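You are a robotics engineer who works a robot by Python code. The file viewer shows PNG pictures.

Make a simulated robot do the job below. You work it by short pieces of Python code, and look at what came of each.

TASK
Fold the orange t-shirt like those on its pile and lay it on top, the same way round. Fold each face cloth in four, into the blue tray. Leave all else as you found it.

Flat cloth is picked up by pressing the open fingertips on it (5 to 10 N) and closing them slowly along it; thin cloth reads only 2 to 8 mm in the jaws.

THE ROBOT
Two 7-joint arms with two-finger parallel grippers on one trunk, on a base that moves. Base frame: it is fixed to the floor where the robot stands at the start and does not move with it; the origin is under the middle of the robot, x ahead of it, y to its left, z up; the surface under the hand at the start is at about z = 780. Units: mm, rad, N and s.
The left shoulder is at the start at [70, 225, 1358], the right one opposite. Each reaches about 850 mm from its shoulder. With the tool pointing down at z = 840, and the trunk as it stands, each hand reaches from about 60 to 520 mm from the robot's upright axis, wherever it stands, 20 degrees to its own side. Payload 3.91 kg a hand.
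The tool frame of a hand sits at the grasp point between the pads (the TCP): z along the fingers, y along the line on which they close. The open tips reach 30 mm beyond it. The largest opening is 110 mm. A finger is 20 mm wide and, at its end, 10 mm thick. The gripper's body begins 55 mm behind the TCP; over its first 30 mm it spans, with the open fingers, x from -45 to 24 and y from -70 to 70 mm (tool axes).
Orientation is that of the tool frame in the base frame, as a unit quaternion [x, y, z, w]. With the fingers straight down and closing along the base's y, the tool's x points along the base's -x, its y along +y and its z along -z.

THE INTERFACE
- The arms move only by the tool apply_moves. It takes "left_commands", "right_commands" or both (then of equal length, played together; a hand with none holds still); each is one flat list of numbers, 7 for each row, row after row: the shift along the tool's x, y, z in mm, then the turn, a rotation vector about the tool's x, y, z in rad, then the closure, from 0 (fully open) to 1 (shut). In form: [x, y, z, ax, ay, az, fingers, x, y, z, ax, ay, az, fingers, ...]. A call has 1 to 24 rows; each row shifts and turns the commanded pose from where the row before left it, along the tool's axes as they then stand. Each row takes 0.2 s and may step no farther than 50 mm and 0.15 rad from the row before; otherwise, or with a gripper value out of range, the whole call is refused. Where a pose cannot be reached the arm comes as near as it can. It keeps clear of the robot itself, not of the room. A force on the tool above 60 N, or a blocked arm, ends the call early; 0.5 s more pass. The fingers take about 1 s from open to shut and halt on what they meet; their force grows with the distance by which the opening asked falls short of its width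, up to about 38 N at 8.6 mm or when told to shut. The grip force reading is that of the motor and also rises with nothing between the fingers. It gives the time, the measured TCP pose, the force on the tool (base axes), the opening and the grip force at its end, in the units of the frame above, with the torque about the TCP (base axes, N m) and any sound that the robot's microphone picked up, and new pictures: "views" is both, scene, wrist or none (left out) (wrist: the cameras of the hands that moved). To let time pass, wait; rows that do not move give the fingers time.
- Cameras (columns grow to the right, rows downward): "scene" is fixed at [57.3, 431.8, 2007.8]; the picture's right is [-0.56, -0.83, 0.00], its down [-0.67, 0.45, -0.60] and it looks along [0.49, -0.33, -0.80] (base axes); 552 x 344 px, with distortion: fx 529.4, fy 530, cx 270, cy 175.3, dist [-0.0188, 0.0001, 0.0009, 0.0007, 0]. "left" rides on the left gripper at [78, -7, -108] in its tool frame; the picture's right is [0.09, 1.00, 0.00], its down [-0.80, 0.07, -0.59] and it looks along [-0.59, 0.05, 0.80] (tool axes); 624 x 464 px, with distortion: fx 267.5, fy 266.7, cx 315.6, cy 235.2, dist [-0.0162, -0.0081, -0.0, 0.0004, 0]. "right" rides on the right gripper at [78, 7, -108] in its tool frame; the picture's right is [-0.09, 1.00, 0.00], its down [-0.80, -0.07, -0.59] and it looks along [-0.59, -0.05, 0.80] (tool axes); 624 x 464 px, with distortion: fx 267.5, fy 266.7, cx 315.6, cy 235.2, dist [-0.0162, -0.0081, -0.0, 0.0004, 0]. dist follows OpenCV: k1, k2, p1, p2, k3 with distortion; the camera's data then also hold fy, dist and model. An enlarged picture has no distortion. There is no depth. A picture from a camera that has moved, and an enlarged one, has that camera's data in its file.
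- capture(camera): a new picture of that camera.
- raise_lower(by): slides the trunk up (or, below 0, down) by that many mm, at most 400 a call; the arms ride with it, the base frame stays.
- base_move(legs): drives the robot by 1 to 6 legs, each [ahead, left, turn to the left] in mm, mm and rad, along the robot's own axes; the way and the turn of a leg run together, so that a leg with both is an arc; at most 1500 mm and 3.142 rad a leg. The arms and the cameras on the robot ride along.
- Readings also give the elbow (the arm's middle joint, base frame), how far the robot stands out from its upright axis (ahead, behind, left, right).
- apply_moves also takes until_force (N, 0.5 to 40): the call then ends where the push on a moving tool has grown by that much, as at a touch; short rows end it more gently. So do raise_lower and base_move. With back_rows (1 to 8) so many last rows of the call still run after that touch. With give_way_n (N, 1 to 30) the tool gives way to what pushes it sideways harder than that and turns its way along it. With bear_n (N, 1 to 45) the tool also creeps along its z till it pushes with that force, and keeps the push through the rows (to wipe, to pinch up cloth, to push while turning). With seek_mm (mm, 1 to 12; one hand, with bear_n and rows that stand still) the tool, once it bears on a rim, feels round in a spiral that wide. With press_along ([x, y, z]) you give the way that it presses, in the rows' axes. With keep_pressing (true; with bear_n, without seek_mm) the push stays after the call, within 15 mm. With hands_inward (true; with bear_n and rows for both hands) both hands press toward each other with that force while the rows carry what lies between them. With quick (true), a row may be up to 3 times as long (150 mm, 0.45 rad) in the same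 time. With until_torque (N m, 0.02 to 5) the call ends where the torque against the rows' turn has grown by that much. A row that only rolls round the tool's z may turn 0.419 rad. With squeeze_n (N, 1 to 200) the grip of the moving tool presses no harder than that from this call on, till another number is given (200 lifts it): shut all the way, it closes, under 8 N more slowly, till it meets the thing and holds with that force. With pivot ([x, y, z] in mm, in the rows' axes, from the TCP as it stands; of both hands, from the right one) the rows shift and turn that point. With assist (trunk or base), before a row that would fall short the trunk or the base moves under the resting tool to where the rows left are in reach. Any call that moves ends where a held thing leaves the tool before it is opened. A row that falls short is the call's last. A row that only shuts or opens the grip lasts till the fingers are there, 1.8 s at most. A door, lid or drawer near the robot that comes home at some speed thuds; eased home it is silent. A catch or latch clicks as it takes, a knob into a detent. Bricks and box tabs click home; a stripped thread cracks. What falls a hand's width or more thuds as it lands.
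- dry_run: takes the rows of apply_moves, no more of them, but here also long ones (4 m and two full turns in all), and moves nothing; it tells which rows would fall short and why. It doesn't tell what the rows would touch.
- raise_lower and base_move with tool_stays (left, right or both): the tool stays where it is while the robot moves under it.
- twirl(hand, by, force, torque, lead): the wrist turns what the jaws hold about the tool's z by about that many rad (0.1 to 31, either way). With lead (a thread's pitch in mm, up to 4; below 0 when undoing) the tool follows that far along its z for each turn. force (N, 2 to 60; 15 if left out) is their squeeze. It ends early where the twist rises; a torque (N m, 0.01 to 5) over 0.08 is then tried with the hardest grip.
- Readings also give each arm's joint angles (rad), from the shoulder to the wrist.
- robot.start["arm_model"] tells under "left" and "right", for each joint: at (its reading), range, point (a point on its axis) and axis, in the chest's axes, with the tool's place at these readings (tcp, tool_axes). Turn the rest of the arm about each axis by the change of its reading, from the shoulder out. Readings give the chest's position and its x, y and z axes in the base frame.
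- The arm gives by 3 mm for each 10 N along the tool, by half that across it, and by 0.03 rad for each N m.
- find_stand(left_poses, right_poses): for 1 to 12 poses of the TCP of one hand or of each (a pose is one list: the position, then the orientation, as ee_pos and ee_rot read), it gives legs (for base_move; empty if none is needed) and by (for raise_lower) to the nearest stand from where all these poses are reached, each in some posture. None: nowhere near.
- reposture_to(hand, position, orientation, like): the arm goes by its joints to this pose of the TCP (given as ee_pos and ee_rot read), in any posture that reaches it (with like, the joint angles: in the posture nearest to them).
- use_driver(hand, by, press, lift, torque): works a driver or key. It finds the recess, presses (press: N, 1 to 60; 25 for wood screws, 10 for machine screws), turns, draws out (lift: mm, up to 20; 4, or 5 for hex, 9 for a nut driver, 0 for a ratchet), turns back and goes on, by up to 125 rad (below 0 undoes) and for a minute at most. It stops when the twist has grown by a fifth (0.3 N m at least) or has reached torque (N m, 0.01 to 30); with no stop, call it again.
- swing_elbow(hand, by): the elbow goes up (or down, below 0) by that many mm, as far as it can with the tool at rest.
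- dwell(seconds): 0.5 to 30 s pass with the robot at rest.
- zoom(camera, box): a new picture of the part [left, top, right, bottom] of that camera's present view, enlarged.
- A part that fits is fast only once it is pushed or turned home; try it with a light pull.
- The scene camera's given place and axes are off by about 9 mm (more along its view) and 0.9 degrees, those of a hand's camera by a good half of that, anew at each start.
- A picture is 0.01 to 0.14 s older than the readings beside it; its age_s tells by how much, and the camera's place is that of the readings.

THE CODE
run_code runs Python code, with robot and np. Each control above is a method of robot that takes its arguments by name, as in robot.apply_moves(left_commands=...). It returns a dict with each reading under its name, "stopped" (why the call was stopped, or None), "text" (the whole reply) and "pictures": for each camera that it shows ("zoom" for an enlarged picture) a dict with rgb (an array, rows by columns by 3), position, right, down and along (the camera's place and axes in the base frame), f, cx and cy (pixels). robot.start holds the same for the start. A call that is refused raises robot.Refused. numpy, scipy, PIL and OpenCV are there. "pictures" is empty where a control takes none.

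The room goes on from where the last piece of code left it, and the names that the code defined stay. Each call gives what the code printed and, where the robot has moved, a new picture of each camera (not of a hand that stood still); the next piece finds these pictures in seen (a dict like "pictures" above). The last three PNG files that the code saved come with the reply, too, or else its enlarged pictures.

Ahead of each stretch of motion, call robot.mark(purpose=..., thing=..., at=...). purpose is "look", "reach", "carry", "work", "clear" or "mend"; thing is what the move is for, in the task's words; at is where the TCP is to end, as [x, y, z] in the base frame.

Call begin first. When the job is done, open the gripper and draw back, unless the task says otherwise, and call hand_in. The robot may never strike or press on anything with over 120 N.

Request:
begin()

```text
The code runs in /workdir/runs/start0.
t: 0.0
left_ee_pos: [289.0, 337.2, 1012.3]
left_ee_rot: [0.0, 1.0, 0.0, -0.001]
left_contact_force: [0.0, 0.0, 0.0]
left_ft_torque: [0.0, 0.0, 0.0]
left_grip_width: 110.0
left_grasp_force: 0.1
left_joint angles: [-0.01, 1.595, -0.346, 2.32, -1.29, -0.222, 2.285]
left_elbow: [89.0, 525.0, 1359.0]
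right_ee_pos: [375.6, -14.6, 1004.4]
right_ee_rot: [-0.001, 1.0, -0.001, 0.0]
right_contact_force: [0.0, 0.0, 0.0]
right_ft_torque: [0.0, 0.0, 0.0]
right_grip_width: 110.0
right_grasp_force: 0.0
right_joint angles: [0.051, -0.009, -0.623, 1.967, 0.049, -2.011, 0.576]
right_elbow: [101.0, -211.0, 1060.0]
trunk travel left (down, up): [-853.0, 87.0]
robot x, y, heading: [-0.4, 1.9, -0.003]
stands out: [430.0, 260.0, 600.0, 290.0]
chest position: [3.3, 2.5, 1358.1]
chest axes: [[1.0, 0.0, -0.0024], [0.0, 1.0, -0.0018], [0.0024, 0.0018, 1.0]]
at 0 s; pictures: scene, right, left
```

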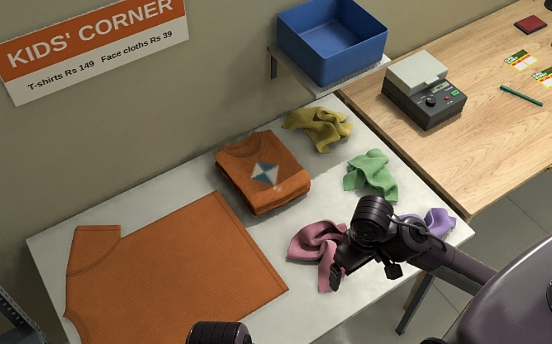

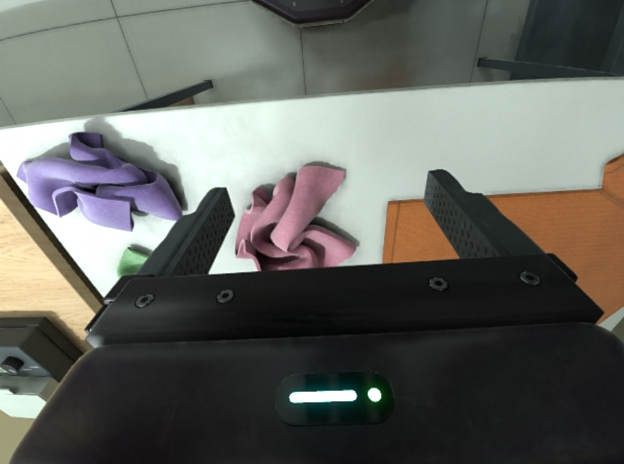

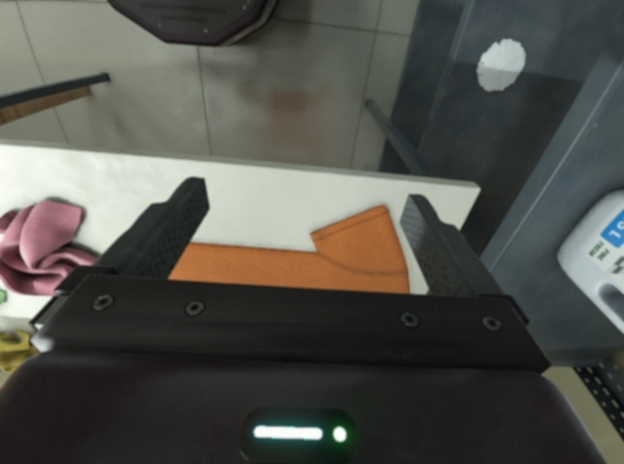

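```python
print(robot.start.keys())
print(robot.start['arm_model'])
for k,v in robot.start['pictures'].items():
    print(k,{a:b for a,b in v.items() if a!='rgb'})
r=robot.zoom(camera='scene',box=[200,110,330,230])
r=robot.zoom(camera='scene',box=[0,160,300,344])
r=robot.zoom(camera='scene',box=[260,0,480,300])
print(r['text'])
```

```text
dict_keys(['stopped', 'text', 't', 'left_ee_pos', 'left_ee_rot', 'left_contact_force', 'left_ft_torque', 'left_grip_width', 'left_grasp_force', 'left_joint angles', 'left_elbow', 'right_ee_pos', 'right_ee_rot', 'right_contact_force', 'right_ft_torque', 'right_grip_width', 'right_grasp_force', 'right_joint angles', 'right_elbow', 'trunk travel left (down, up)', 'robot x, y, heading', 'stands out', 'chest position', 'chest axes', 'pictures', 'arm_model'])
{'left': {'at': [-0.00995, 1.59488, -0.34505, 2.32007, -1.29015, -0.22235, 2.28551], 'range': [[-1.15192, 2.96706], [-0.40143, 2.56563], [-2.56563, 2.56563], [0.03491, 2.51327], [-1.46608, 1.46608], [-2.00713, 2.00713], [-3.00197, 3.00197]], 'point': [[66.7, 152.5, 0.6], [66.7, 222.5, 0.8], [66.7, 312.5, 3.1], [85.6, 522.6, 1.6], [294.1, 345.1, -79.8], [283.5, 332.9, -153.0], [283.7, 333.1, -208.0]], 'axis': [[0.0, -1.0, -0.0018], [1.0, 0.0, -0.0075], [-0.0002, -0.9997, -0.0258], [-0.3453, 0.0243, -0.9382], [-0.6394, -0.7379, 0.2162], [-0.7558, 0.6548, -0.0001], [-0.0029, -0.0033, 1.0]], 'slides': [False, False, False, False, False, False, False], 'tcp': [284.1, 333.5, -343.0], 'tool_axes': [[-1.0, -0.0007, -0.0029], [-0.0007, 1.0, 0.0033], [0.0029, 0.0033, -1.0]]}, 'right': {'at': [0.04992, -0.00838, -0.62361, 1.96716, 0.04974, -2.01114, 0.57666], 'range': [[-1.15192, 2.96706], [-0.40143, 2.56563], [-2.56563, 2.56563], [0.03491, 2.51327], [-1.46608, 1.46608], [-2.00713, 2.00713], [-3.00197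, 3.00197]], 'point': [[66.7, -157.5, 0.1], [66.7, -227.5, -0.1], [71.4, -226.6, -89.9], [98.7, -212.7, -298.7], [313.2, -55.7, -194.1], [369.8, -18.6, -161.8], [370.1, -18.5, -216.8]], 'axis': [[0.0, -1.0, -0.0018], [-0.9986, 0.0001, -0.0524], [0.0524, 0.0102, -0.9986], [0.5835, -0.8118, 0.0223], [0.3612, 0.2349, -0.9024], [0.5467, -0.8373, 0.0009], [0.0048, 0.002, -1.0]], 'slides': [False, False, False, False, False, False, False], 'tcp': [370.7, -18.3, -351.8], 'tool_axes': [[-1.0, -0.0018, -0.0048], [-0.0018, 1.0, 0.002], [0.0048, 0.002, -1.0]]}}
scene {'position': array([  57.3,  431.8, 2007.8]), 'right': array([-0.5592, -0.829 ,  0.    ]), 'down': array([-0.6653,  0.4488, -0.5966]), 'along': array([ 0.4946, -0.3336, -0.8025]), 'f': 529.4, 'cx': 270.0, 'cy': 175.3, 'fy': 530.0, 'dist': array([-0.0188,  0.0001,  0.0009,  0.0007,  0.    ]), 'model': 'radial', 'age_s': 0.124}
right {'position': array([ 298.2,   -7.1, 1112.5]), 'right': array([ 0.0852,  0.9964, -0.0025]), 'down': array([ 0.8008, -0.067 ,  0.5951]), 'along': array([ 0.5927, -0.0528, -0.8036]), 'f': 267.5, 'cx': 315.6, 'cy': 235.2, 'fy': 266.7, 'dist': array([-0.0162, -0.0081, -0.    ,  0.0004,  0.    ]), 'model': 'radial', 'age_s': 0.13}
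left {'position': array([ 212.3,  329.7, 1120.9]), 'right': array([-0.0898,  0.996 , -0.0012]), 'down': array([0.8016, 0.0731, 0.5933]), 'along': array([ 0.5911,  0.0523, -0.805 ]), 'f': 267.5, 'cx': 315.6, 'cy': 235.2, 'fy': 266.7, 'dist': array([-0.0162, -0.0081, -0.    ,  0.0004,  0.    ]), 'model': 'radial', 'age_s': 0.118}
1.15 times; it has an f, cx and cy of its own
at 0 s; pictures: 002_zoom.png, 003_zoom.png, 004_zoom.png
```

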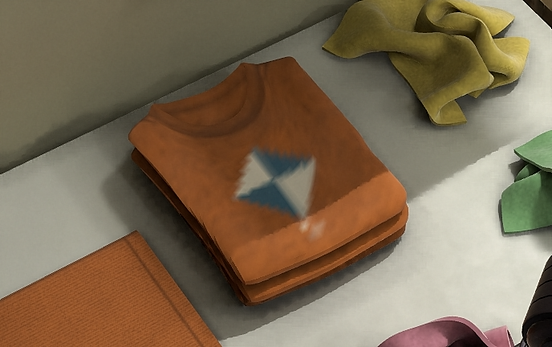

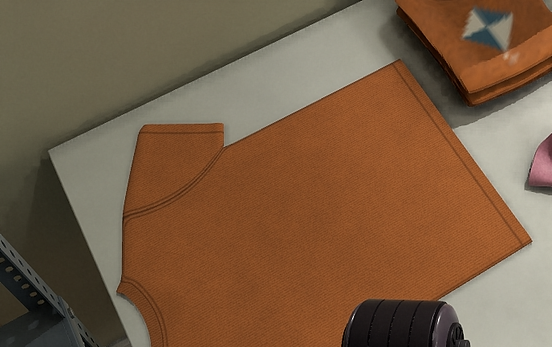

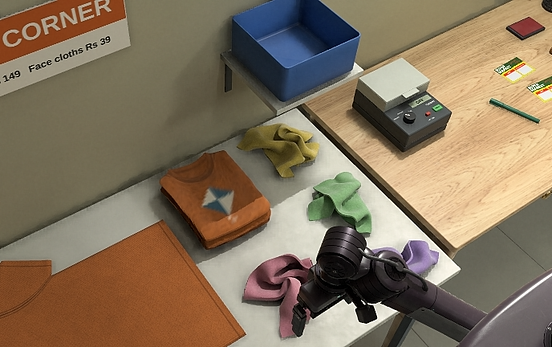

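```python
import cv2
from PIL import Image, ImageDraw
from scipy.spatial.transform import Rotation as Rot
np.set_printoptions(precision=1,suppress=True)
def proj(p,P):
    P=np.asarray(P,float); d=P-np.array(p['position'])
    z=d@np.array(p['along']); x=d@np.array(p['right'])/z; y=d@np.array(p['down'])/z
    if p.get('dist') is not None:
        k1,k2,p1,p2,k3=p['dist']; r2=x*x+y*y; r2=np.minimum(r2,3); s=1+k1*r2+k2*r2**2+k3*r2**3
        x,y=x*s+2*p1*x*y+p2*(r2+2*x*x), y*s+p1*(r2+2*y*y)+2*p2*x*y
    u=p['cx']+p['f']*x; v=p['cy']+p.get('fy',p['f'])*y
    u=np.where(z>0,u,-1e4)
    return np.stack([u,v],-1)
def ray(p,u,v):
    x=(u-p['cx'])/p['f']; y=(v-p['cy'])/p.get('fy',p['f'])
    if p.get('dist') is not None:
        K=np.eye(3); q=cv2.undistortPoints(np.array([[[x,y]]],float),K,np.array(p['dist'],float))[0,0]; x,y=q
    return np.array(p['along'])+x*np.array(p['right'])+y*np.array(p['down'])
def unp(p,u,v,z=780):
    d=ray(p,u,v); o=np.array(p['position']); return o+d*(z-o[2])/d[2]
def tri(obs):
    A=np.zeros((3,3));b=np.zeros(3)
    for p,u,v in obs:
        d=ray(p,u,v);d/=np.linalg.norm(d);M=np.eye(3)-np.outer(d,d);A+=M;b+=M@np.array(p['position'])
    return np.linalg.solve(A,b)
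def ortho(p,xr,yr,z=780,s=1.0,name=None,grid=50,pts=None):
    # up = +x, left = +y
    H=int((xr[1]-xr[0])*s);W=int((yr[1]-yr[0])*s)
    X=xr[1]-(np.arange(H)+.5)/s;Y=yr[1]-(np.arange(W)+.5)/s
    P=np.stack(list(np.meshgrid(X,Y,indexing='ij'))+[np.full((H,W),z)],-1)
    uv=proj(p,P).astype(np.float32)
    im=cv2.remap(np.ascontiguousarray(p['rgb']),uv[...,0],uv[...,1],cv2.INTER_CUBIC)
    if name:
        I=Image.fromarray(im).convert('RGBA');O=Image.new('RGBA',I.size,(0,0,0,0));D=ImageDraw.Draw(O)
        if grid:
            for x in range(int(np.ceil(xr[0]/grid)*grid),int(xr[1])+1,grid):
                v=(xr[1]-x)*s;D.line([(0,v),(W,v)],fill=(0,255,255,60));D.text((2,v+1),str(x),fill=(255,255,0,255))
            for y in range(int(np.ceil(yr[0]/grid)*grid),int(yr[1])+1,grid):
                u=(yr[1]-y)*s;D.line([(u,0),(u,H)],fill=(0,255,255,60));D.text((u+2,2),str(y),fill=(255,255,0,255))
        for q in (pts or []):
            u=(yr[1]-q[1])*s;v=(xr[1]-q[0])*s;D.ellipse([u-3,v-3,u+3,v+3],outline=(255,0,0,255))
        Image.alpha_composite(I,O).convert('RGB').save(name)
    return im
S0=robot.start['pictures']
ortho(S0['scene'],(150,900),(-600,700),name='a.png',s=1)
ortho(S0['left'],(150,900),(-600,700),name='b.png',s=1)
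ortho(S0['right'],(150,900),(-600,700),name='c.png',s=1)
```

```text
at 0 s; pictures: a.png, b.png, c.png
```

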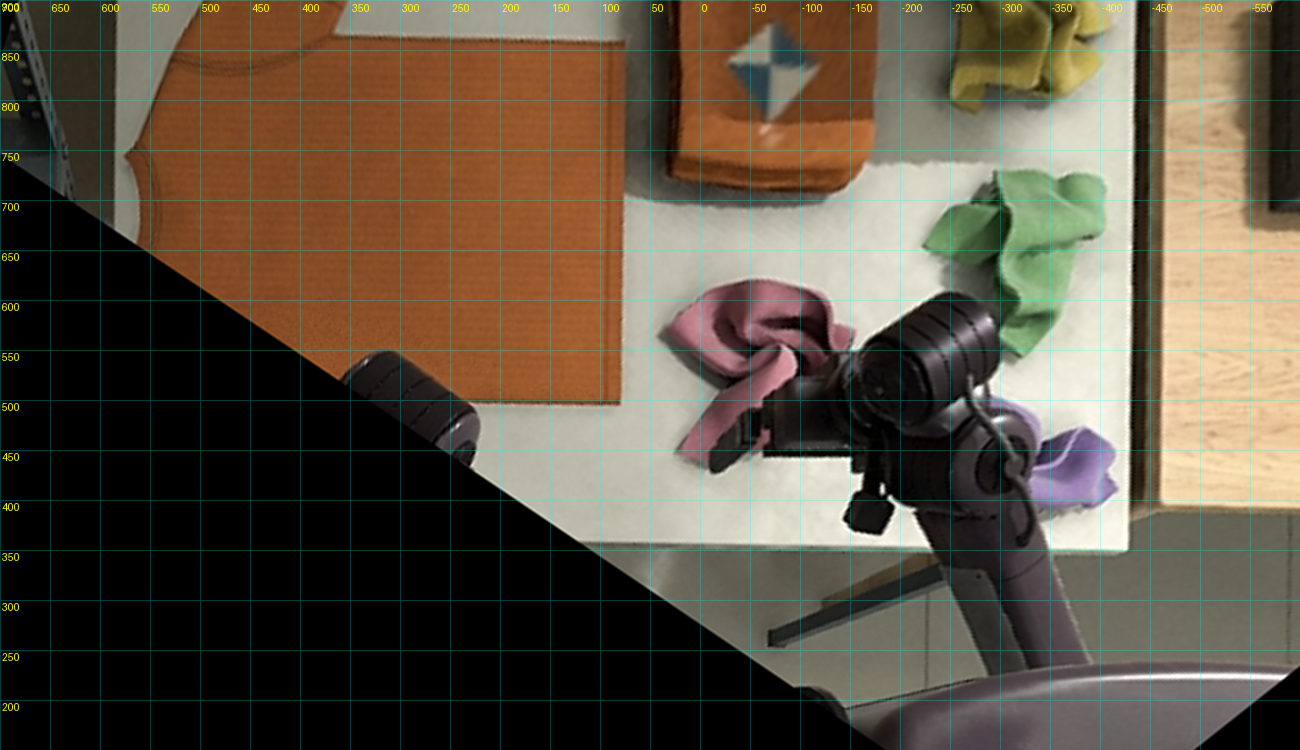

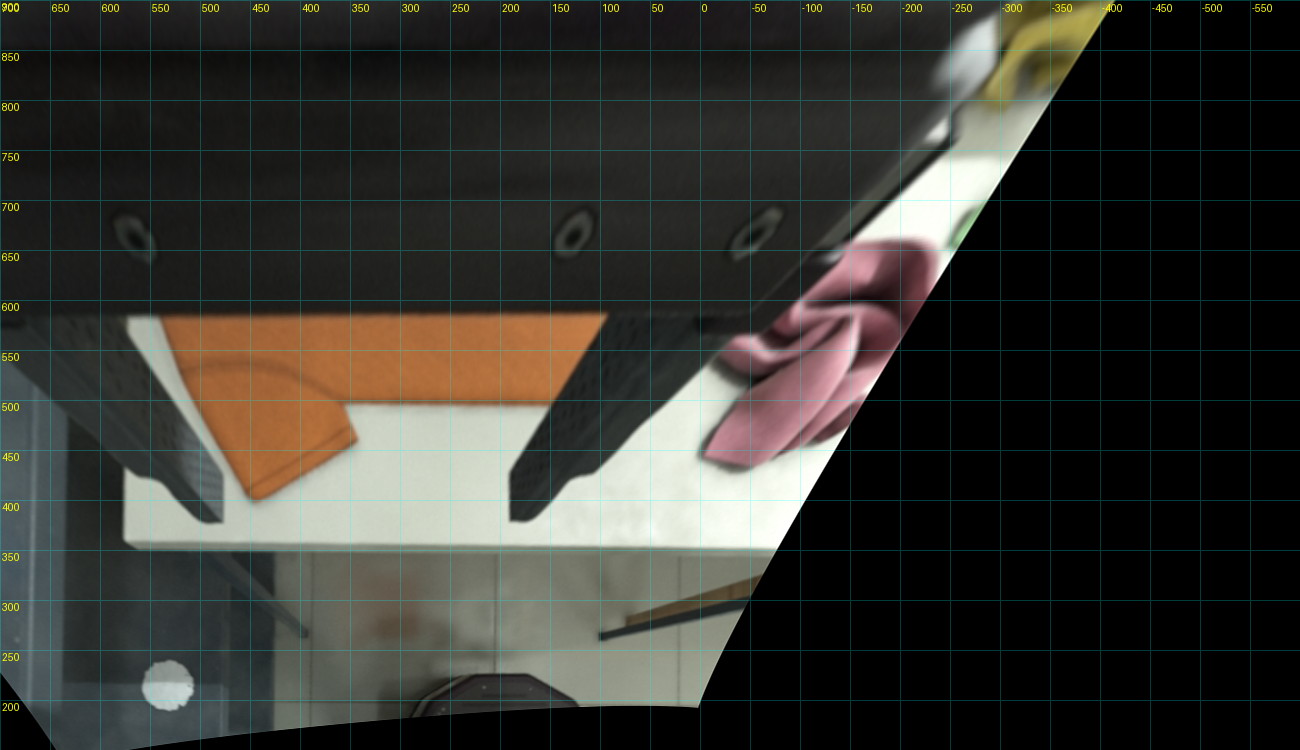

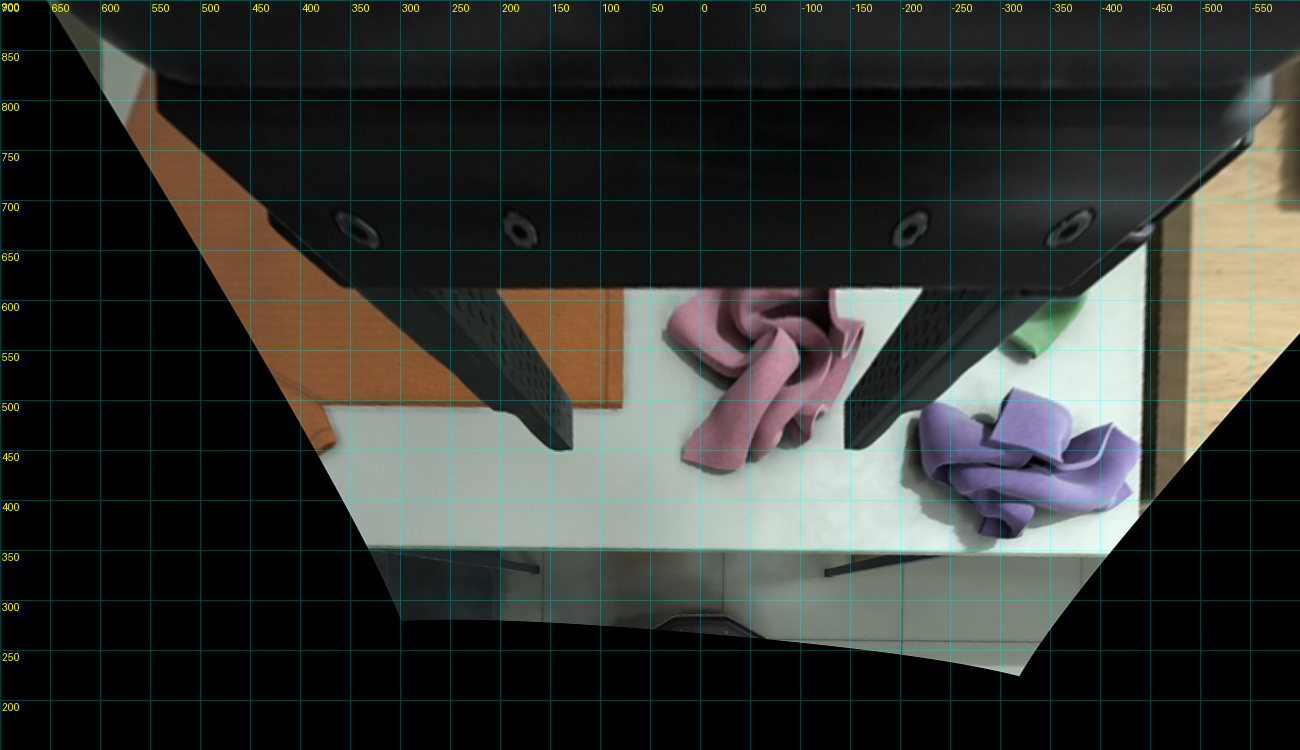

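```python
def zoomto(cam,p,xr,yr,z=780,m=4):
    c=proj(p,[[x,y,z] for x in xr for y in yr])
    H,W=p['rgb'].shape[:2]
    l,t=np.maximum(c.min(0)-m,0);r,b=np.minimum(c.max(0)+m,[W,H])
    return robot.zoom(camera=cam,box=[int(l),int(t),int(r),int(b)])['pictures']['zoom']
def hires(xr,yr,z=780,s=1.5,name='a.png',tile=250,cam='scene',p=None,grid=50,pts=None):
    if p is None: p=robot.capture(camera=cam)['pictures'][cam]
    base=ortho(p,xr,yr,z,s); H,W=base.shape[:2]
    nx=int(np.ceil((xr[1]-xr[0])/tile));ny=int(np.ceil((yr[1]-yr[0])/tile))
    xs=np.linspace(xr[0],xr[1],nx+1);ys=np.linspace(yr[0],yr[1],ny+1)
    for i in range(nx):
        for j in range(ny):
            try: q=zoomto(cam,p,xs[i:i+2],ys[j:j+2],z)
            except Exception as e: continue
            im=ortho(q,xr,yr,z,s)
            r0,r1=int((xr[1]-xs[i+1])*s),int((xr[1]-xs[i])*s);c0,c1=int((yr[1]-ys[j+1])*s),int((yr[1]-ys[j])*s)
            t=im[r0:r1,c0:c1];m=t.sum(-1)>0;base[r0:r1,c0:c1][m]=t[m]
    I=Image.fromarray(base).convert('RGBA');O=Image.new('RGBA',I.size,(0,0,0,0));D=ImageDraw.Draw(O)
    if grid:
        for x in range(int(np.ceil(xr[0]/grid)*grid),int(xr[1])+1,grid):
            v=(xr[1]-x)*s;D.line([(0,v),(W,v)],fill=(0,255,255,50));D.text((2,v+1),str(x),fill=(255,0,0,255))
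        for y in range(int(np.ceil(yr[0]/grid)*grid),int(yr[1])+1,grid):
            u=(yr[1]-y)*s;D.line([(u,0),(u,H)],fill=(0,255,255,50));D.text((u+2,2),str(y),fill=(255,0,0,255))
    for q in (pts or []):
        u=(yr[1]-q[1])*s;v=(xr[1]-q[0])*s;D.ellipse([u-3,v-3,u+3,v+3],outline=(255,0,0,255))
    Image.alpha_composite(I,O).convert('RGB').save(name)
    return base
_=hires((300,1100),(-500,650),s=1.2,name='a.png',tile=400)
_=hires((650,1000),(-220,100),z=830,s=2.5,name='b.png',tile=400)
q=robot.zoom(camera='scene',box=[255,0,405,110])['pictures']['zoom'];Image.fromarray(q['rgb']).resize((1100,690)).save('c.png');ztray=q
print({a:b for a,b in q.items() if a!='rgb'},q['rgb'].shape)
```

```text
{'position': array([  57.3,  431.8, 2007.8]), 'right': array([-0.6, -0.8,  0. ]), 'down': array([-0.7,  0.4, -0.6]), 'along': array([ 0.5, -0.3, -0.8]), 'f': 1660.2, 'cx': 87.1, 'cy': 551.1, 'age_s': 0.124} (347, 552, 3)
at 0 s; pictures: a.png, b.png, c.png
```

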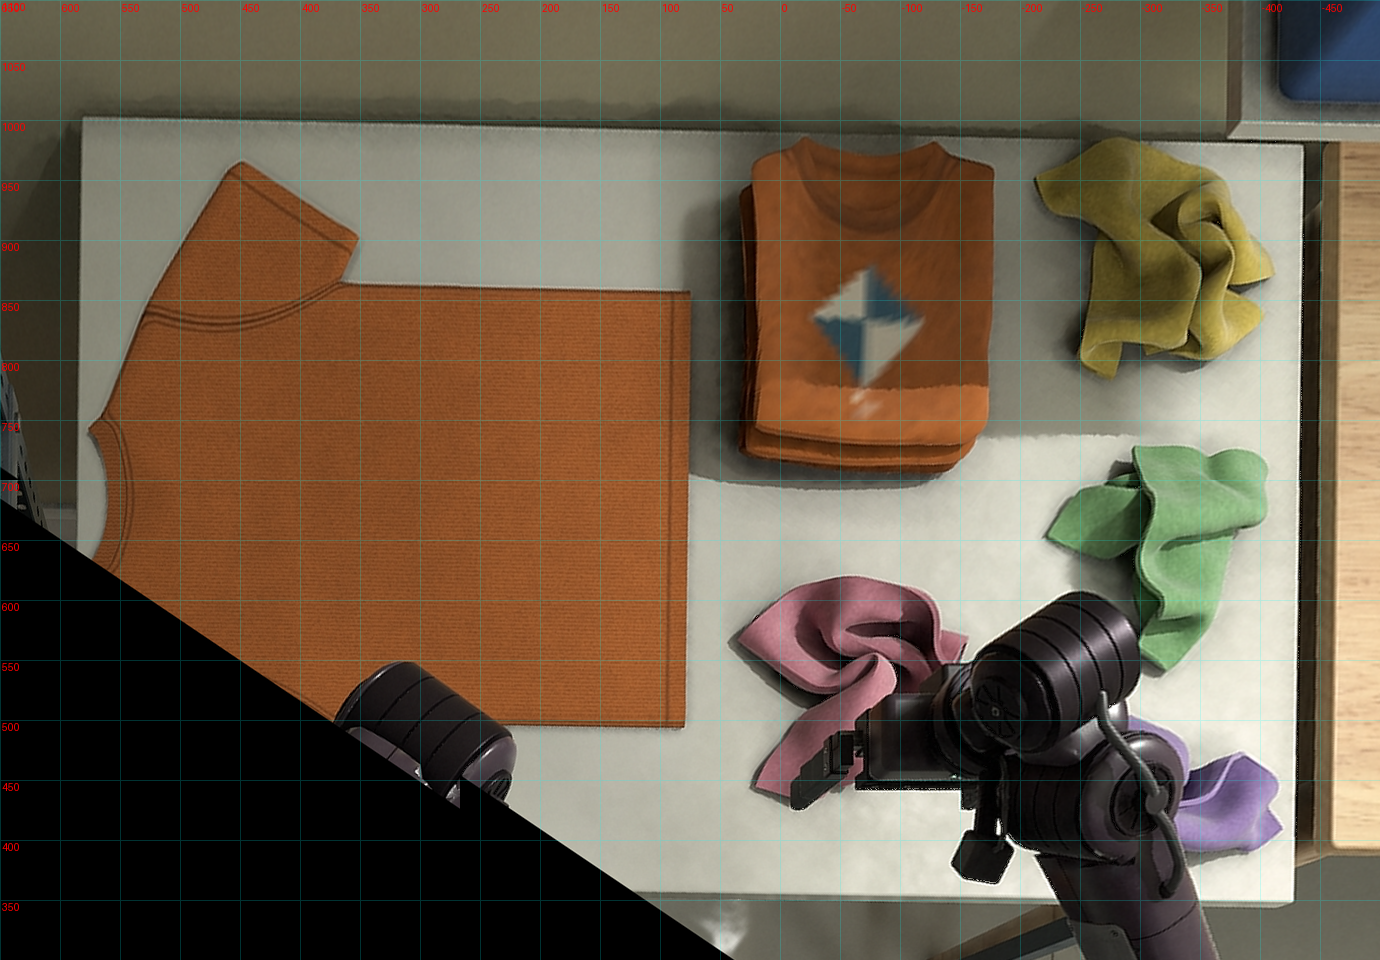

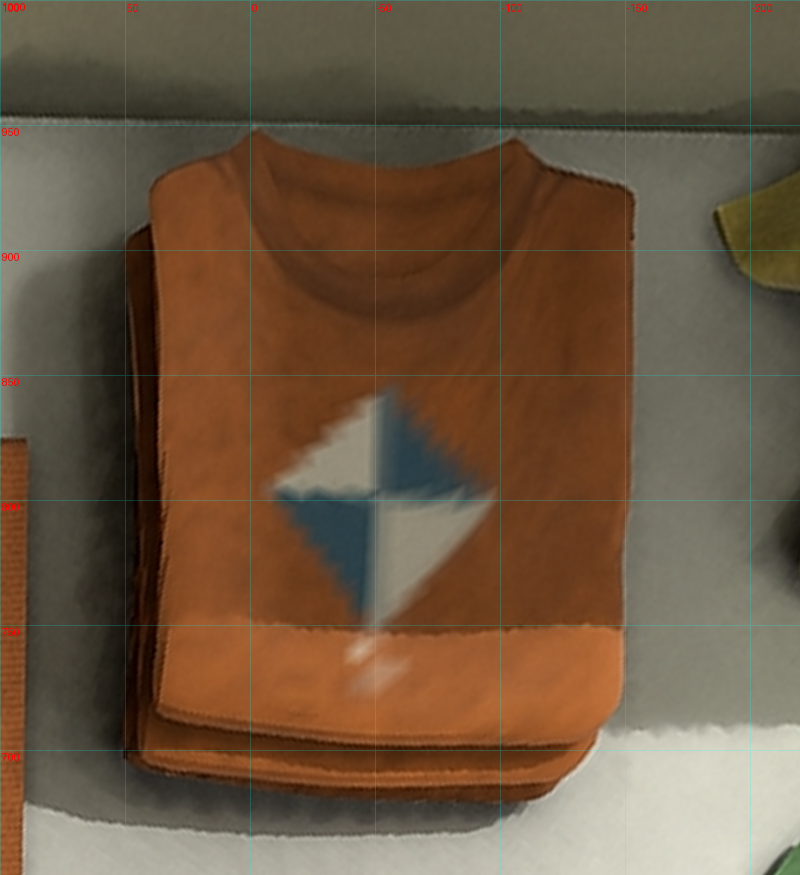

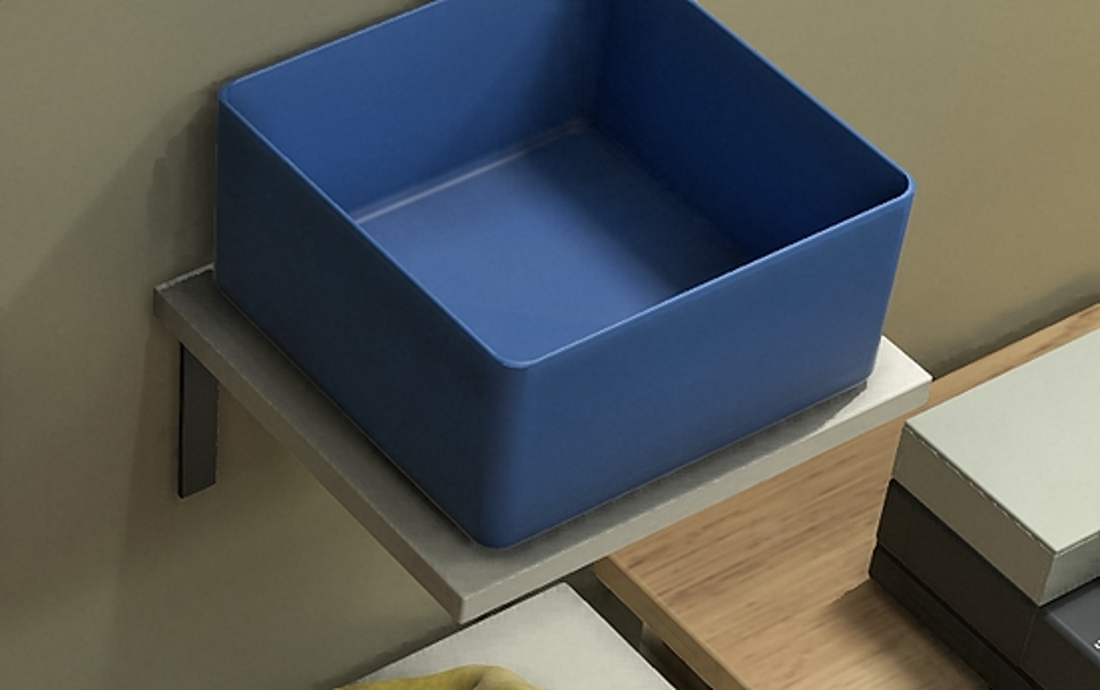

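```python
k=552/1100
def unpx(p,u,v,x):
    d=ray(p,u,v); o=np.array(p['position']); return o+d*(x-o[0])/d[0]
for X in (990,1005,1020):
    a=unpx(ztray,155*k,288*k,X); print('shelf back left',a)
    z=a[2]
    print(' front left',unp(ztray,462*k,598*k,z),' front right',unp(ztray,932*k,377*k,z))
    b=unp(ztray,492*k,548*k,z);print(' tray bottom FL',b,' BL',unp(ztray,215*k,285*k,z),' FR',unp(ztray,872*k,380*k,z))
    for h in (100,120):
        print('  rim',h,unp(ztray,515*k,368*k,z+h),unp(ztray,218*k,92*k,z+h),unp(ztray,915*k,187*k,z+h))
def quat(R): return list(Rot.from_matrix(R).as_quat())
R0=np.array([[-1,0,0],[0,1,0],[0,0,-1.]])
def ori(yaw=0,lean=0,roll=0):
    # yaw about base z (deg); lean>0: fingers point ahead (about closing axis); roll>0: fingers point to the left
    return Rot.from_euler('z',yaw,degrees=True).as_matrix()@Rot.from_euler('x',roll,degrees=True).as_matrix()@Rot.from_euler('y',-lean,degrees=True).as_matrix()@R0
print(ori(0,30)[:,2],ori(0,0,30)[:,2])
for lean in (0,20,35):
    r=robot.find_stand(left_poses=[[940,445,810]+quat(ori(0,lean))],right_poses=[[845,95,810]+quat(ori(0,lean))]);print(lean,r['text'])
q=robot.zoom(camera='left',box=[380,0,624,464])
q=robot.zoom(camera='left',box=[0,0,400,200])
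q=robot.zoom(camera='scene',box=[380,200,552,344])
```

```text
shelf back left [ 990.  -187.8 1081.1]
 front left [ 768.2 -184.5 1081.1]  front right [ 762.1 -424.6 1081.1]
 tray bottom FL [ 783.9 -211.2 1081.1]  BL [ 977.3 -210.1 1081.1]  FR [ 774.7 -402.7 1081.1]
  rim 100 [ 776.6 -206.8 1181.1] [ 975.  -208.8 1181.1] [ 773.  -401.1 1181.1]
  rim 120 [ 759.2 -191.4 1201.1] [ 952.8 -193.3 1201.1] [ 755.7 -381.  1201.1]
shelf back left [1005.  -197.7 1066.2]
 front left [ 779.6 -194.4 1066.2]  front right [ 773.4 -438.4 1066.2]
 tray bottom FL [ 795.6 -221.6 1066.2]  BL [ 992.1 -220.4 1066.2]  FR [ 786.2 -416.1 1066.2]
  rim 100 [ 789.6 -218.3 1166.2] [ 991.5 -220.3 1166.2] [ 785.9 -416.1 1166.2]
  rim 120 [ 772.2 -202.9 1186.2] [ 969.3 -204.8 1186.2] [ 768.6 -396.  1186.2]
shelf back left [1020.  -207.7 1051.3]
 front left [ 791.1 -204.3 1051.3]  front right [ 784.8 -452.2 1051.3]
 tray bottom FL [ 807.2 -231.9 1051.3]  BL [1006.9 -230.7 1051.3]  FR [ 797.7 -429.5 1051.3]
  rim 100 [ 802.6 -229.8 1151.3] [1008.1 -231.9 1151.3] [ 798.8 -431.1 1151.3]
  rim 120 [ 785.2 -214.4 1171.3] [ 985.9 -216.4 1171.3] [ 781.5 -411.  1171.3]
[ 0.5  0.  -0.9] [ 0.   0.5 -0.9]
0 legs: [[375.0, 150.0, 0.0]]
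by: -200.0
20 legs: [[375.0, 75.0, 0.0]]
by: -100.0
35 legs: [[300.0, 75.0, 0.0]]
by: -200.0
at 0 s; pictures: scene, 018_zoom.png, 019_zoom.png, 020_zoom.png
```

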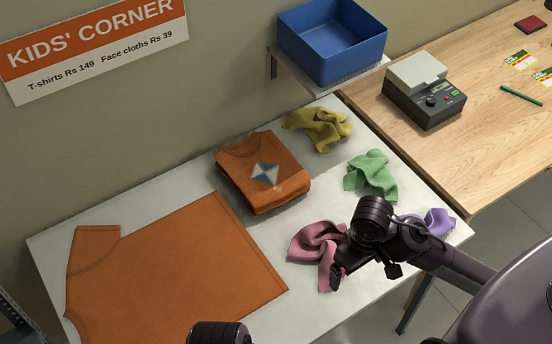

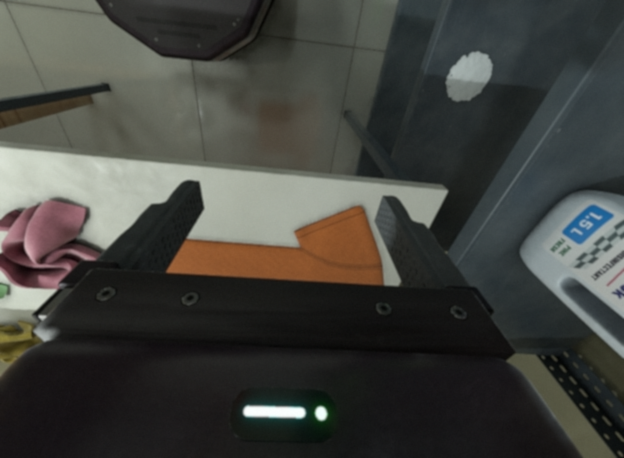

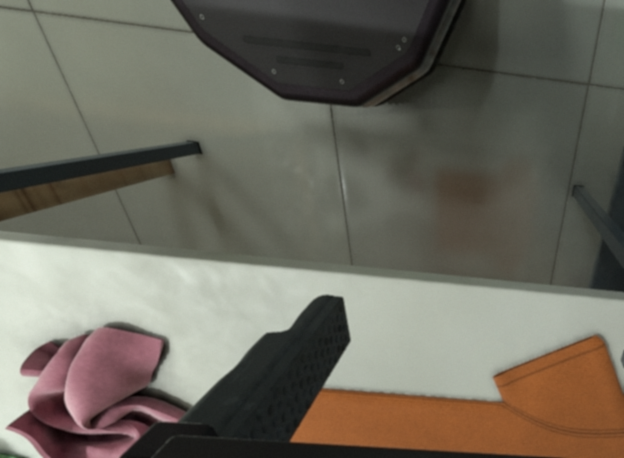

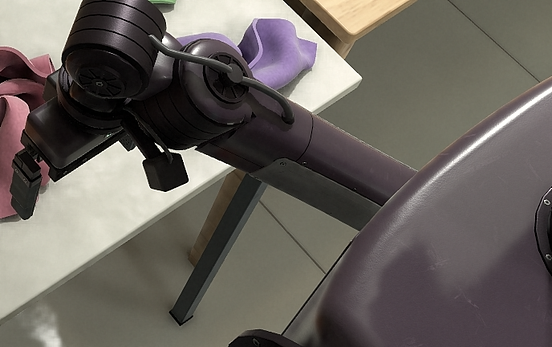

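```python
for X in (1000,1100,1200,1400):
    r=robot.find_stand(left_poses=[[X,300,900]+quat(ori(0,0))]);print(X,r['text'].replace('\n',' '))
AM=robot.start['arm_model']
def fk(side,q,full=False):
    m=AM[side];R=np.eye(3);t=np.zeros(3);pts=[];axs=[]
    for i in range(7):
        a=np.array(m['axis'][i]);a=a/np.linalg.norm(a);p=np.array(m['point'][i])
        pts.append(R@p+t);axs.append(R@a)
        th=q[i]-m['at'][i];K=np.array([[0,-a[2],a[1]],[a[2],0,-a[0]],[-a[1],a[0],0]])
        Ri=np.eye(3)+np.sin(th)*K+(1-np.cos(th))*K@K
        t=R@(p-Ri@p)+t;R=R@Ri
    P=R@np.array(m['tcp'])+t;T=R@np.array(m['tool_axes']).T
    return (P,T,np.array(pts),np.array(axs)) if full else (P,T)
def ik(side,P,T,chest,q0,it=80,mg=0.05):
    P=np.array(P,float)-chest;q=np.array(q0,float);lo,hi=np.array(AM[side]['range']).T;lo=lo+mg;hi=hi-mg
    for _ in range(it):
        p,R,pts,axs=fk(side,q,True)
        e=np.r_[(P-p)/300,Rot.from_matrix(T@R.T).as_rotvec()]
        if np.linalg.norm(e)<1e-3:break
        J=np.vstack([np.cross(axs,p-pts).T/300,axs.T]);w=np.ones(7)
        for k_ in range(3):
            Jw=J*w;dq=w*(Jw.T@np.linalg.solve(Jw@Jw.T+0.003*np.eye(6),e))
            bad=((q<=lo+1e-6)&(dq<0))|((q>=hi-1e-6)&(dq>0))
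            if not bad.any():break
            w[bad]=0
        dq*=min(1,0.3/np.abs(dq).max());q=np.clip(q+dq,lo,hi)
    p,R,pts,axs=fk(side,q,True)
    return q,np.linalg.norm(P-p),np.linalg.norm(Rot.from_matrix(T@R.T).as_rotvec()),pts[3]+chest
qR=np.array(AM['right']['at']);qL=qR*np.array([1,1,-1,1,-1,1,-1])
for sg in ([1,1,1,1,1,1,1],[1,1,-1,1,-1,1,-1],[1,1,-1,1,1,1,-1],[1,1,1,1,1,-1,1],[1,1,-1,1,-1,-1,-1]):
    p,T=fk('left',qR*np.array(sg));print(sg,p,T[:,2],T[:,0])
```

```text
1000 legs: [[375.0, 150.0, 0.0], [0.0, 0.0, -0.262]] by: -100.0
1100 legs: [[375.0, 150.0, 0.0], [0.0, 0.0, -0.262]] by: -200.0
1200 legs: None by: None
1400 legs: None by: None
[1, 1, 1, 1, 1, 1, 1] [ 370.6   14.4 -351.7] [ 0.  0. -1.] [-1.  0. -0.]
[1, 1, -1, 1, -1, 1, -1] [ 370.9  425.4 -354.4] [ 0. -0. -1.] [-1. -0. -0.]
[1, 1, -1, 1, 1, 1, -1] [ 371.2  424.9 -354.4] [ 0. -0. -1.] [-1.  -0.1 -0. ]
[1, 1, 1, 1, 1, -1, 1] [246.5  94.  -41.2] [-0.6  0.4  0.6] [ 0.1 -0.7  0.6]
[1, 1, -1, 1, -1, -1, -1] [246.7 350.  -42.9] [-0.6 -0.4  0.6] [0.1 0.8 0.6]
at 0 s; pictures: scene
```

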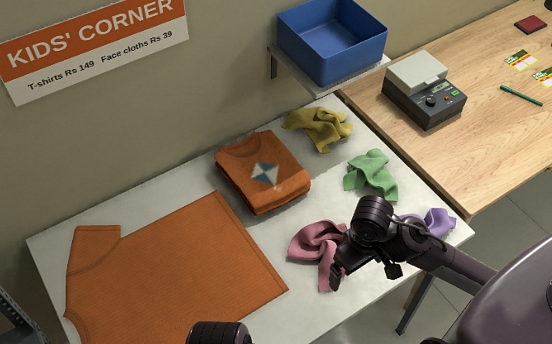

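```python
import time
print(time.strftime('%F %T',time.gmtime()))
for P in ([-1400,300,900],[0,-1500,900],[1150,0,900],[1170,200,900]):
    t0=time.time();r=robot.find_stand(left_poses=[P+quat(ori(0,0))]);print(P,r['text'].replace('\n',' '),time.time()-t0)
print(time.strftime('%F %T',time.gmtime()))
```

```text
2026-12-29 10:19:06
[-1400, 300, 900] legs: [[-975.0, 0.0, 0.0]] by: -100.0 0.12090921401977539
[0, -1500, 900] legs: [[-75.0, -1050.0, 0.0], [0.0, 0.0, -1.047]] by: -200.0 0.18313813209533691
[1150, 0, 900] legs: None by: None 0.16650152206420898
[1170, 200, 900] legs: None by: None 0.16060352325439453
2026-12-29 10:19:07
at 0 s; pictures: scene
```

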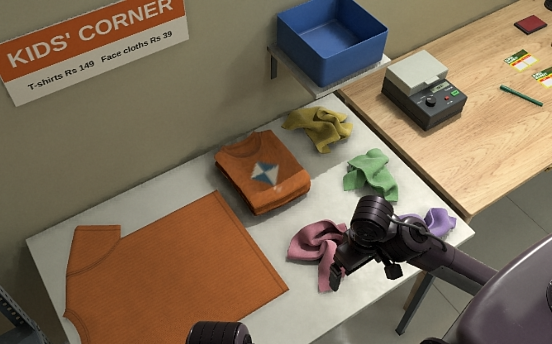

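```python
d1=ray(S0['scene'],20,322);d2=ray(S0['left'],597,392)
A=np.array([d1[:2],-d2[:2]]).T;t=np.linalg.solve(A,(S0['left']['position']-S0['scene']['position'])[:2]);print('rack post',S0['scene']['position']+t[0]*d1,S0['left']['position']+t[1]*d2)
def elbows(side,P,T,chest,n=14,seed=0):
    rng=np.random.default_rng(seed);out=[]
    q0=qR if side=='right' else qR*np.array([1,1,-1,1,-1,1,-1])
    for i in range(n):
        q,e,a,el=ik(side,P,T,np.array(chest,float),q0+rng.normal(0,.5,7)*(i>0))
        if e<2 and a<.02: out.append((el,q))
    return out
for ch in ([150,150,1300],[260,150,1250],[300,150,1250]):
    print('chest',ch)
    for side,P,l in (('left',[430,428,810],0),('left',[745,428,815],-20),('left',[935,435,810],20),('left',[615,435,820],30),('right',[505,100,810],0),('right',[660,100,815],-20),('right',[845,100,810],20)):
        o=elbows(side,P,ori(0,l),ch)
        if o:
            o.sort(key=lambda a:a[0][2]);print(' ',side,P,len(o),'low',o[0][0],o[0][1],'high',o[-1][0])
        else: print(' ',side,P,'none')
r=robot.dry_run(left_commands=[-140,90,150,0,0,0,0.5]);print(r)
```

```text
rack post [ 383.2  536.7 1459.2] [ 383.2  536.7 1044.5]
chest [150, 150, 1300]
  left [430, 428, 810] 14 low [ 147.8  307.2 1015.5] [-0.3 -0.3  0.6  2.  -1.4 -1.6  0.8] high [  82.8  337.3 1033.9]
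  left [745, 428, 815] none
  left [935, 435, 810] none
  left [615, 435, 820] 14 low [ 167.5  378.8 1004.2] [-0.2  0.   0.2  1.8 -0.3 -1.   0.1] high [ 197.1  277.9 1016. ]
  right [505, 100, 810] 14 low [219.  -94.  999.7] [-0.   0.1 -0.7  1.7  0.7 -1.6  0. ] high [ 197.7  -88.5 1000. ]
  right [660, 100, 815] 14 low [ 386.6   -3.8 1063. ] [ 0.6 -0.2 -0.2  0.8  0.  -1.8  0.3] high [ 405.3  -10.1 1075.6]
  right [845, 100, 810] none
chest [260, 150, 1250]
  left [430, 428, 810] 13 low [ 128.5  381.3 1024.9] [-0.8  0.  -0.1  2.4  1.4 -1.5 -1.3] high [ 112.4  273.6 1064.5]
  left [745, 428, 815] none
  left [935, 435, 810] 14 low [ 514.1  385.  1016. ] [ 0.6  0.   0.1  0.9  0.  -1.2 -0.2] high [ 541.3  333.4 1043.9]
  left [615, 435, 820] 10 low [191.2 311.2 989.5] [-0.5 -0.2  0.4  2.2 -0.6 -1.1  0.1] high [203.8 277.9 993.2]
  right [505, 100, 810] 14 low [ 229.2 -121.2  968.8] [-0.4  0.2 -0.6  2.1 -0.4 -1.7  1. ] high [ 319.8 -185.2  969.3]
  right [660, 100, 815] none
  right [845, 100, 810] 14 low [451.5 -41.9 978.7] [ 0.4 -0.1 -0.5  1.3  0.3 -1.3  0.2] high [486.3 -91.9 995.5]
chest [300, 150, 1250]
  left [430, 428, 810] none
  left [745, 428, 815] none
  left [935, 435, 810] 14 low [513.6 381.2 988.6] [ 0.4  0.   0.2  1.2 -0.  -1.3 -0.2] high [ 545.2  319.7 1014.7]
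  left [615, 435, 820] 8 low [ 208.1  281.1 1012.3] [-0.7 -0.3  0.5  2.3 -0.6 -1.   0.1] high [ 208.6  279.6 1012.5]
  right [505, 100, 810] 14 low [ 354.  -207.7  979.2] [-0.1  0.5 -1.2  2.2  0.8 -1.7  0.5] high [ 281.9 -182.6  981.3]
  right [660, 100, 815] none
  right [845, 100, 810] 14 low [461.6 -60.9 965.1] [ 0.3 -0.  -0.5  1.4  0.3 -1.4  0.2] high [ 492.9 -102.3  978.1]
{'stopped': None, 'text': 'every row is in reach', 'every row is in reach': '', 'pictures': {}}
at 0 s; pictures: scene
```

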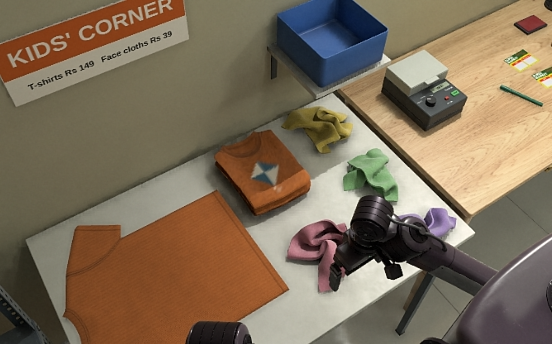

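```python
def ok(side,P,T,ch,n=4):
    o=elbows(side,P,T,ch,n=n)
    if not o: return -1
    lo,hi=np.array(AM[side]['range']).T
    return max(np.minimum(q-lo,hi-q).min() for el,q in o)
tests=(('left',[430,428,810],0),('left',[590,428,940],0),('left',[745,428,820],-10),('right',[505,100,810],0),('right',[660,100,820],-10),('left',[930,430,810],10),('right',[845,100,810],0),('left',[615,435,820],25))
for bx in (150,200,250,300):
    for cz in (1250,1320,1358,1400):
        print(bx,cz,['%.2f'%ok(s,P,ori(0,l),[bx,130,cz]) for s,P,l in tests])
q=robot.zoom(camera='scene',box=[0,240,120,344])
```

```text
150 1250 ['0.30', '-1.00', '0.28', '0.24', '0.18', '-1.00', '-1.00', '0.17']
150 1320 ['0.24', '0.08', '0.50', '0.43', '0.18', '-1.00', '-1.00', '0.15']
150 1358 ['0.25', '0.18', '-1.00', '0.45', '0.17', '-1.00', '-1.00', '0.15']
150 1400 ['0.26', '0.30', '-1.00', '0.43', '0.15', '-1.00', '-1.00', '0.16']
200 1250 ['0.19', '-1.00', '0.17', '0.25', '0.12', '-1.00', '0.12', '0.05']
200 1320 ['0.13', '0.07', '0.38', '0.45', '0.23', '-1.00', '-1.00', '0.09']
200 1358 ['0.16', '0.18', '0.50', '0.54', '0.22', '-1.00', '-1.00', '0.10']
200 1400 ['0.17', '0.30', '0.46', '0.51', '0.20', '-1.00', '-1.00', '0.10']
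250 1250 ['0.07', '-1.00', '0.11', '0.27', '0.09', '0.49', '0.18', '0.05']
250 1320 ['0.05', '0.09', '0.30', '0.47', '0.28', '-1.00', '0.15', '0.06']
250 1358 ['0.05', '0.20', '0.42', '0.58', '0.27', '-1.00', '-1.00', '0.09']
250 1400 ['0.07', '0.32', '0.48', '0.61', '0.26', '-1.00', '-1.00', '0.10']
300 1250 ['0.05', '-1.00', '0.07', '0.31', '0.07', '0.47', '0.22', '0.05']
300 1320 ['0.05', '0.14', '0.26', '0.50', '0.26', '0.46', '0.21', '0.08']
300 1358 ['0.06', '0.25', '0.37', '0.61', '0.33', '0.47', '0.20', '0.10']
300 1400 ['0.09', '0.30', '0.46', '0.71', '0.31', '-1.00', '0.16', '0.08']
at 0 s; pictures: 034_zoom.png
```

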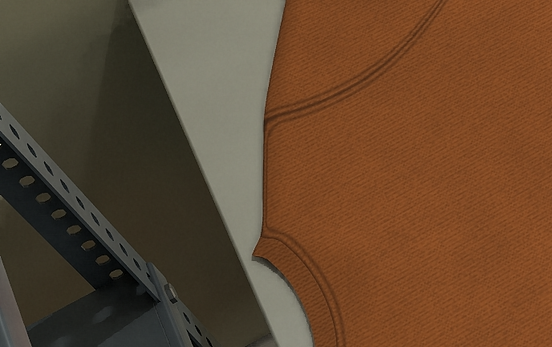

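```python
from scipy.interpolate import PchipInterpolator, CubicSpline
from scipy.spatial.transform import Slerp
ST=dict(robot.start); GR={'left':0.,'right':0.}
def upd(r):
    for k_,v in r.items():
        if k_ not in('pictures',): ST[k_]=v
    return r
def pose(s): return np.array(ST[s+'_ee_pos'],float),Rot.from_quat(ST[s+'_ee_rot']).as_matrix()
def g_(w): return float(np.clip(1-w/110,0,1))
def show(tag=''):
    print(tag,'t',ST['t'],'stop',ST['stopped'],'base',ST['robot x, y, heading'],'chest',np.array(ST['chest position']))
    for s in('left','right'):
        p,R=pose(s);print('  ',s,p,'z-axis',np.round(R[:,2],2).tolist(),'w',ST[s+'_grip_width'],'gf',ST[s+'_grasp_force'],'F',ST[s+'_contact_force'],'elb',ST[s+'_elbow'],'q',np.round(ST[s+'_joint angles'],2).tolist())
def plan(wp,step=35,astep=0.12,smooth=True,start=None,nmin=1):
    # wp: {side:[(pos,R,width or None),...]} all of equal length -> {side:[(pos,R,closure)]} sampled rows
    sides=list(wp);K={}
    for s in sides:
        p,R=(start or {}).get(s,pose(s)+(GR[s],))[:2];g=(start or {}).get(s,(0,0,GR[s]))[2];L=[(p,R,g)]
        for a,b,c in wp[s]:
            L.append((L[-1][0] if a is None else np.array(a,float),L[-1][1] if b is None else b,L[-1][2] if c is None else g_(c)))
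        K[s]=L
    n=len(K[sides[0]]);T=[0]
    for i in range(1,n):
        T.append(T[-1]+max(1e-2,max(max(np.linalg.norm(K[s][i][0]-K[s][i-1][0])/step,Rot.from_matrix(K[s][i][1]@K[s][i-1][1].T).magnitude()/astep) for s in sides)))
    T=np.array(T);N=max(nmin,int(np.ceil(T[-1]-1e-6)))
    while True:
        u=np.linspace(0,T[-1],N+1);out={};good=True
        for s in sides:
            P=np.array([k_[0] for k_ in K[s]])
            Pu=PchipInterpolator(T,P)(u) if smooth and n>2 else np.stack([np.interp(u,T,P[:,j]) for j in range(3)],1)
            Ru=Slerp(T,Rot.from_matrix([k_[1] for k_ in K[s]]))(np.clip(u,0,T[-1])).as_matrix();Gu=np.interp(u,T,[k_[2] for k_ in K[s]])
            out[s]=list(zip(Pu,Ru,Gu))
            if np.linalg.norm(np.diff(Pu,axis=0),axis=1).max()>49:good=False
        if good:return out
        N+=1
def torows(L):
    rows=[]
    for (p0,R0_,_),(p1,R1,g) in zip(L[:-1],L[1:]):
        rows+=list(R0_.T@(p1-p0))+list(Rot.from_matrix(R0_.T@R1).as_rotvec())+[float(g)]
    return [float(x) for x in rows]
def dry(wp,step=35,**kw):
    pl=plan(wp,step=step,**kw);N=len(next(iter(pl.values())))-1
    idx=np.unique(np.round(np.linspace(0,N,min(N,24)+1)).astype(int))
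    return robot.dry_run(**{s+'_commands':torows([L[i] for i in idx]) for s,L in pl.items()})['text']
def go(wp,step=35,astep=0.12,smooth=True,check=True,nmin=1,**kw):
    if check:
        t=dry(wp,step=step,astep=astep,smooth=smooth)
        if 'every row is in reach' not in t: raise RuntimeError('dry run: '+t)
    pl=plan(wp,step,astep,smooth,nmin=nmin);N=len(next(iter(pl.values())))-1
    nch=int(np.ceil(N/24));b=np.round(np.linspace(0,N,nch+1)).astype(int)
    for i in range(nch):
        cm={}
        for s,L in pl.items():
            seg=L[b[i]:b[i+1]+1]
            cm[s+'_commands']=torows(seg);GR[s]=float(seg[-1][2])
        r=upd(robot.apply_moves(**cm,**kw))
        if r['stopped']: print('STOPPED',r['stopped']);break
    return r
def snap(c): return robot.capture(camera=c)['pictures'][c]
ch=np.array(ST['chest position'])
o=elbows('left',[235,300,960],ori(0,0),ch,n=30)
lo,hi=np.array(AM['left']['range']).T
o.sort(key=lambda a:-np.minimum(a[1]-lo,hi-a[1]).min())
for el,q in o[:30:3]: print(el,np.round(q,2).tolist())
qt=o[0][1];q0=np.array(ST['left_joint angles'])
for u in np.linspace(0,1,7):
    p,T,pts,_=fk('left',q0+(qt-q0)*u,True);print(p+ch,T[:,2],pts[3]+ch)
```

```text
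[ -95.7  300.3 1119.6] [-0.68, 0.25, -0.02, 2.39, 1.0, -1.79, -0.81]
[-106.7  208.8 1116.2] [-0.7, -0.07, 0.18, 2.41, 0.42, -1.73, -0.6]
[-105.3  197.1 1116.2] [-0.69, -0.11, 0.21, 2.41, 0.34, -1.73, -0.56]
[-101.4  178.7 1116.2] [-0.68, -0.17, 0.26, 2.42, 0.21, -1.72, -0.51]
[ -95.2  159.6 1116.3] [-0.67, -0.24, 0.31, 2.42, 0.06, -1.72, -0.45]
[ -87.   141.9 1116.3] [-0.64, -0.31, 0.36, 2.42, -0.08, -1.72, -0.4]
[ -92.1  151.9 1116.4] [-0.66, -0.27, 0.33, 2.42, 0.01, -1.72, -0.43]
[ -83.3  135.4 1116.3] [-0.63, -0.33, 0.39, 2.42, -0.13, -1.72, -0.38]
[ -80.6  131.  1116.2] [-0.62, -0.35, 0.4, 2.42, -0.16, -1.72, -0.36]
[ -79.8  129.6 1116.3] [-0.62, -0.35, 0.41, 2.42, -0.18, -1.72, -0.35]
[ 287.1  336.  1014.9] [ 0.  0. -1.] [  88.9  525.1 1359.7]
[ 367.8  243.4 1009.8] [ 0.4 -0.2 -0.9] [  81.4  518.1 1292.5]
[ 429.8  209.8 1041.2] [ 0.7 -0.2 -0.7] [  60.   496.9 1230.8]
[ 453.4  241.3 1061.4] [ 0.8  0.  -0.6] [  27.2  462.6 1179.6]
[ 420.7  298.8 1043.1] [ 0.6  0.3 -0.7] [ -13.   416.9 1142.8]
[336.5 328.  997.7] [ 0.3  0.3 -0.9] [ -55.7  361.9 1122.5]
[235. 300. 960.] [-0.  0. -1.] [ -95.7  300.3 1119.6]
at 0 s; pictures: none, as the robot has not moved
```

```python
robot.mark(purpose='reach',thing='orange t-shirt, near sleeve and hem',at=[460,430,965])
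r=upd(robot.reposture_to(hand='left',position=[260,300,965],orientation=quat(ori(0,0)),like=[-0.65,0.1,0.08,2.35,0.7,-1.76,-0.7]));show();print(ST['stands out'])
if ST['stands out'][2]<430 and not r['stopped']:
    r=upd(robot.base_move(legs=[[200,130,0]]));show();print(r['text'])
```

```text
Traceback (most recent call last):
  File "code10", line 3, in <module>
    r=upd(robot.reposture_to(hand='left',position=[260,300,965],orientation=quat(ori(0,0)),like=[-0.65,0.1,0.08,2.35,0.7,-1.76,-0.7]));show();print(ST['stands out'])
          ~~~~~~~~~~~~~~~~~~^^^^^^^^^^^^^^^^^^^^^^^^^^^^^^^^^^^^^^^^^^^^^^^^^^^^^^^^^^^^^^^^^^^^^^^^^^^^^^^^^^^^^^^^^^^^^^^^^^^^^^^^^
Refused: it found no way there; nothing moved
at 0 s; pictures: scene
```

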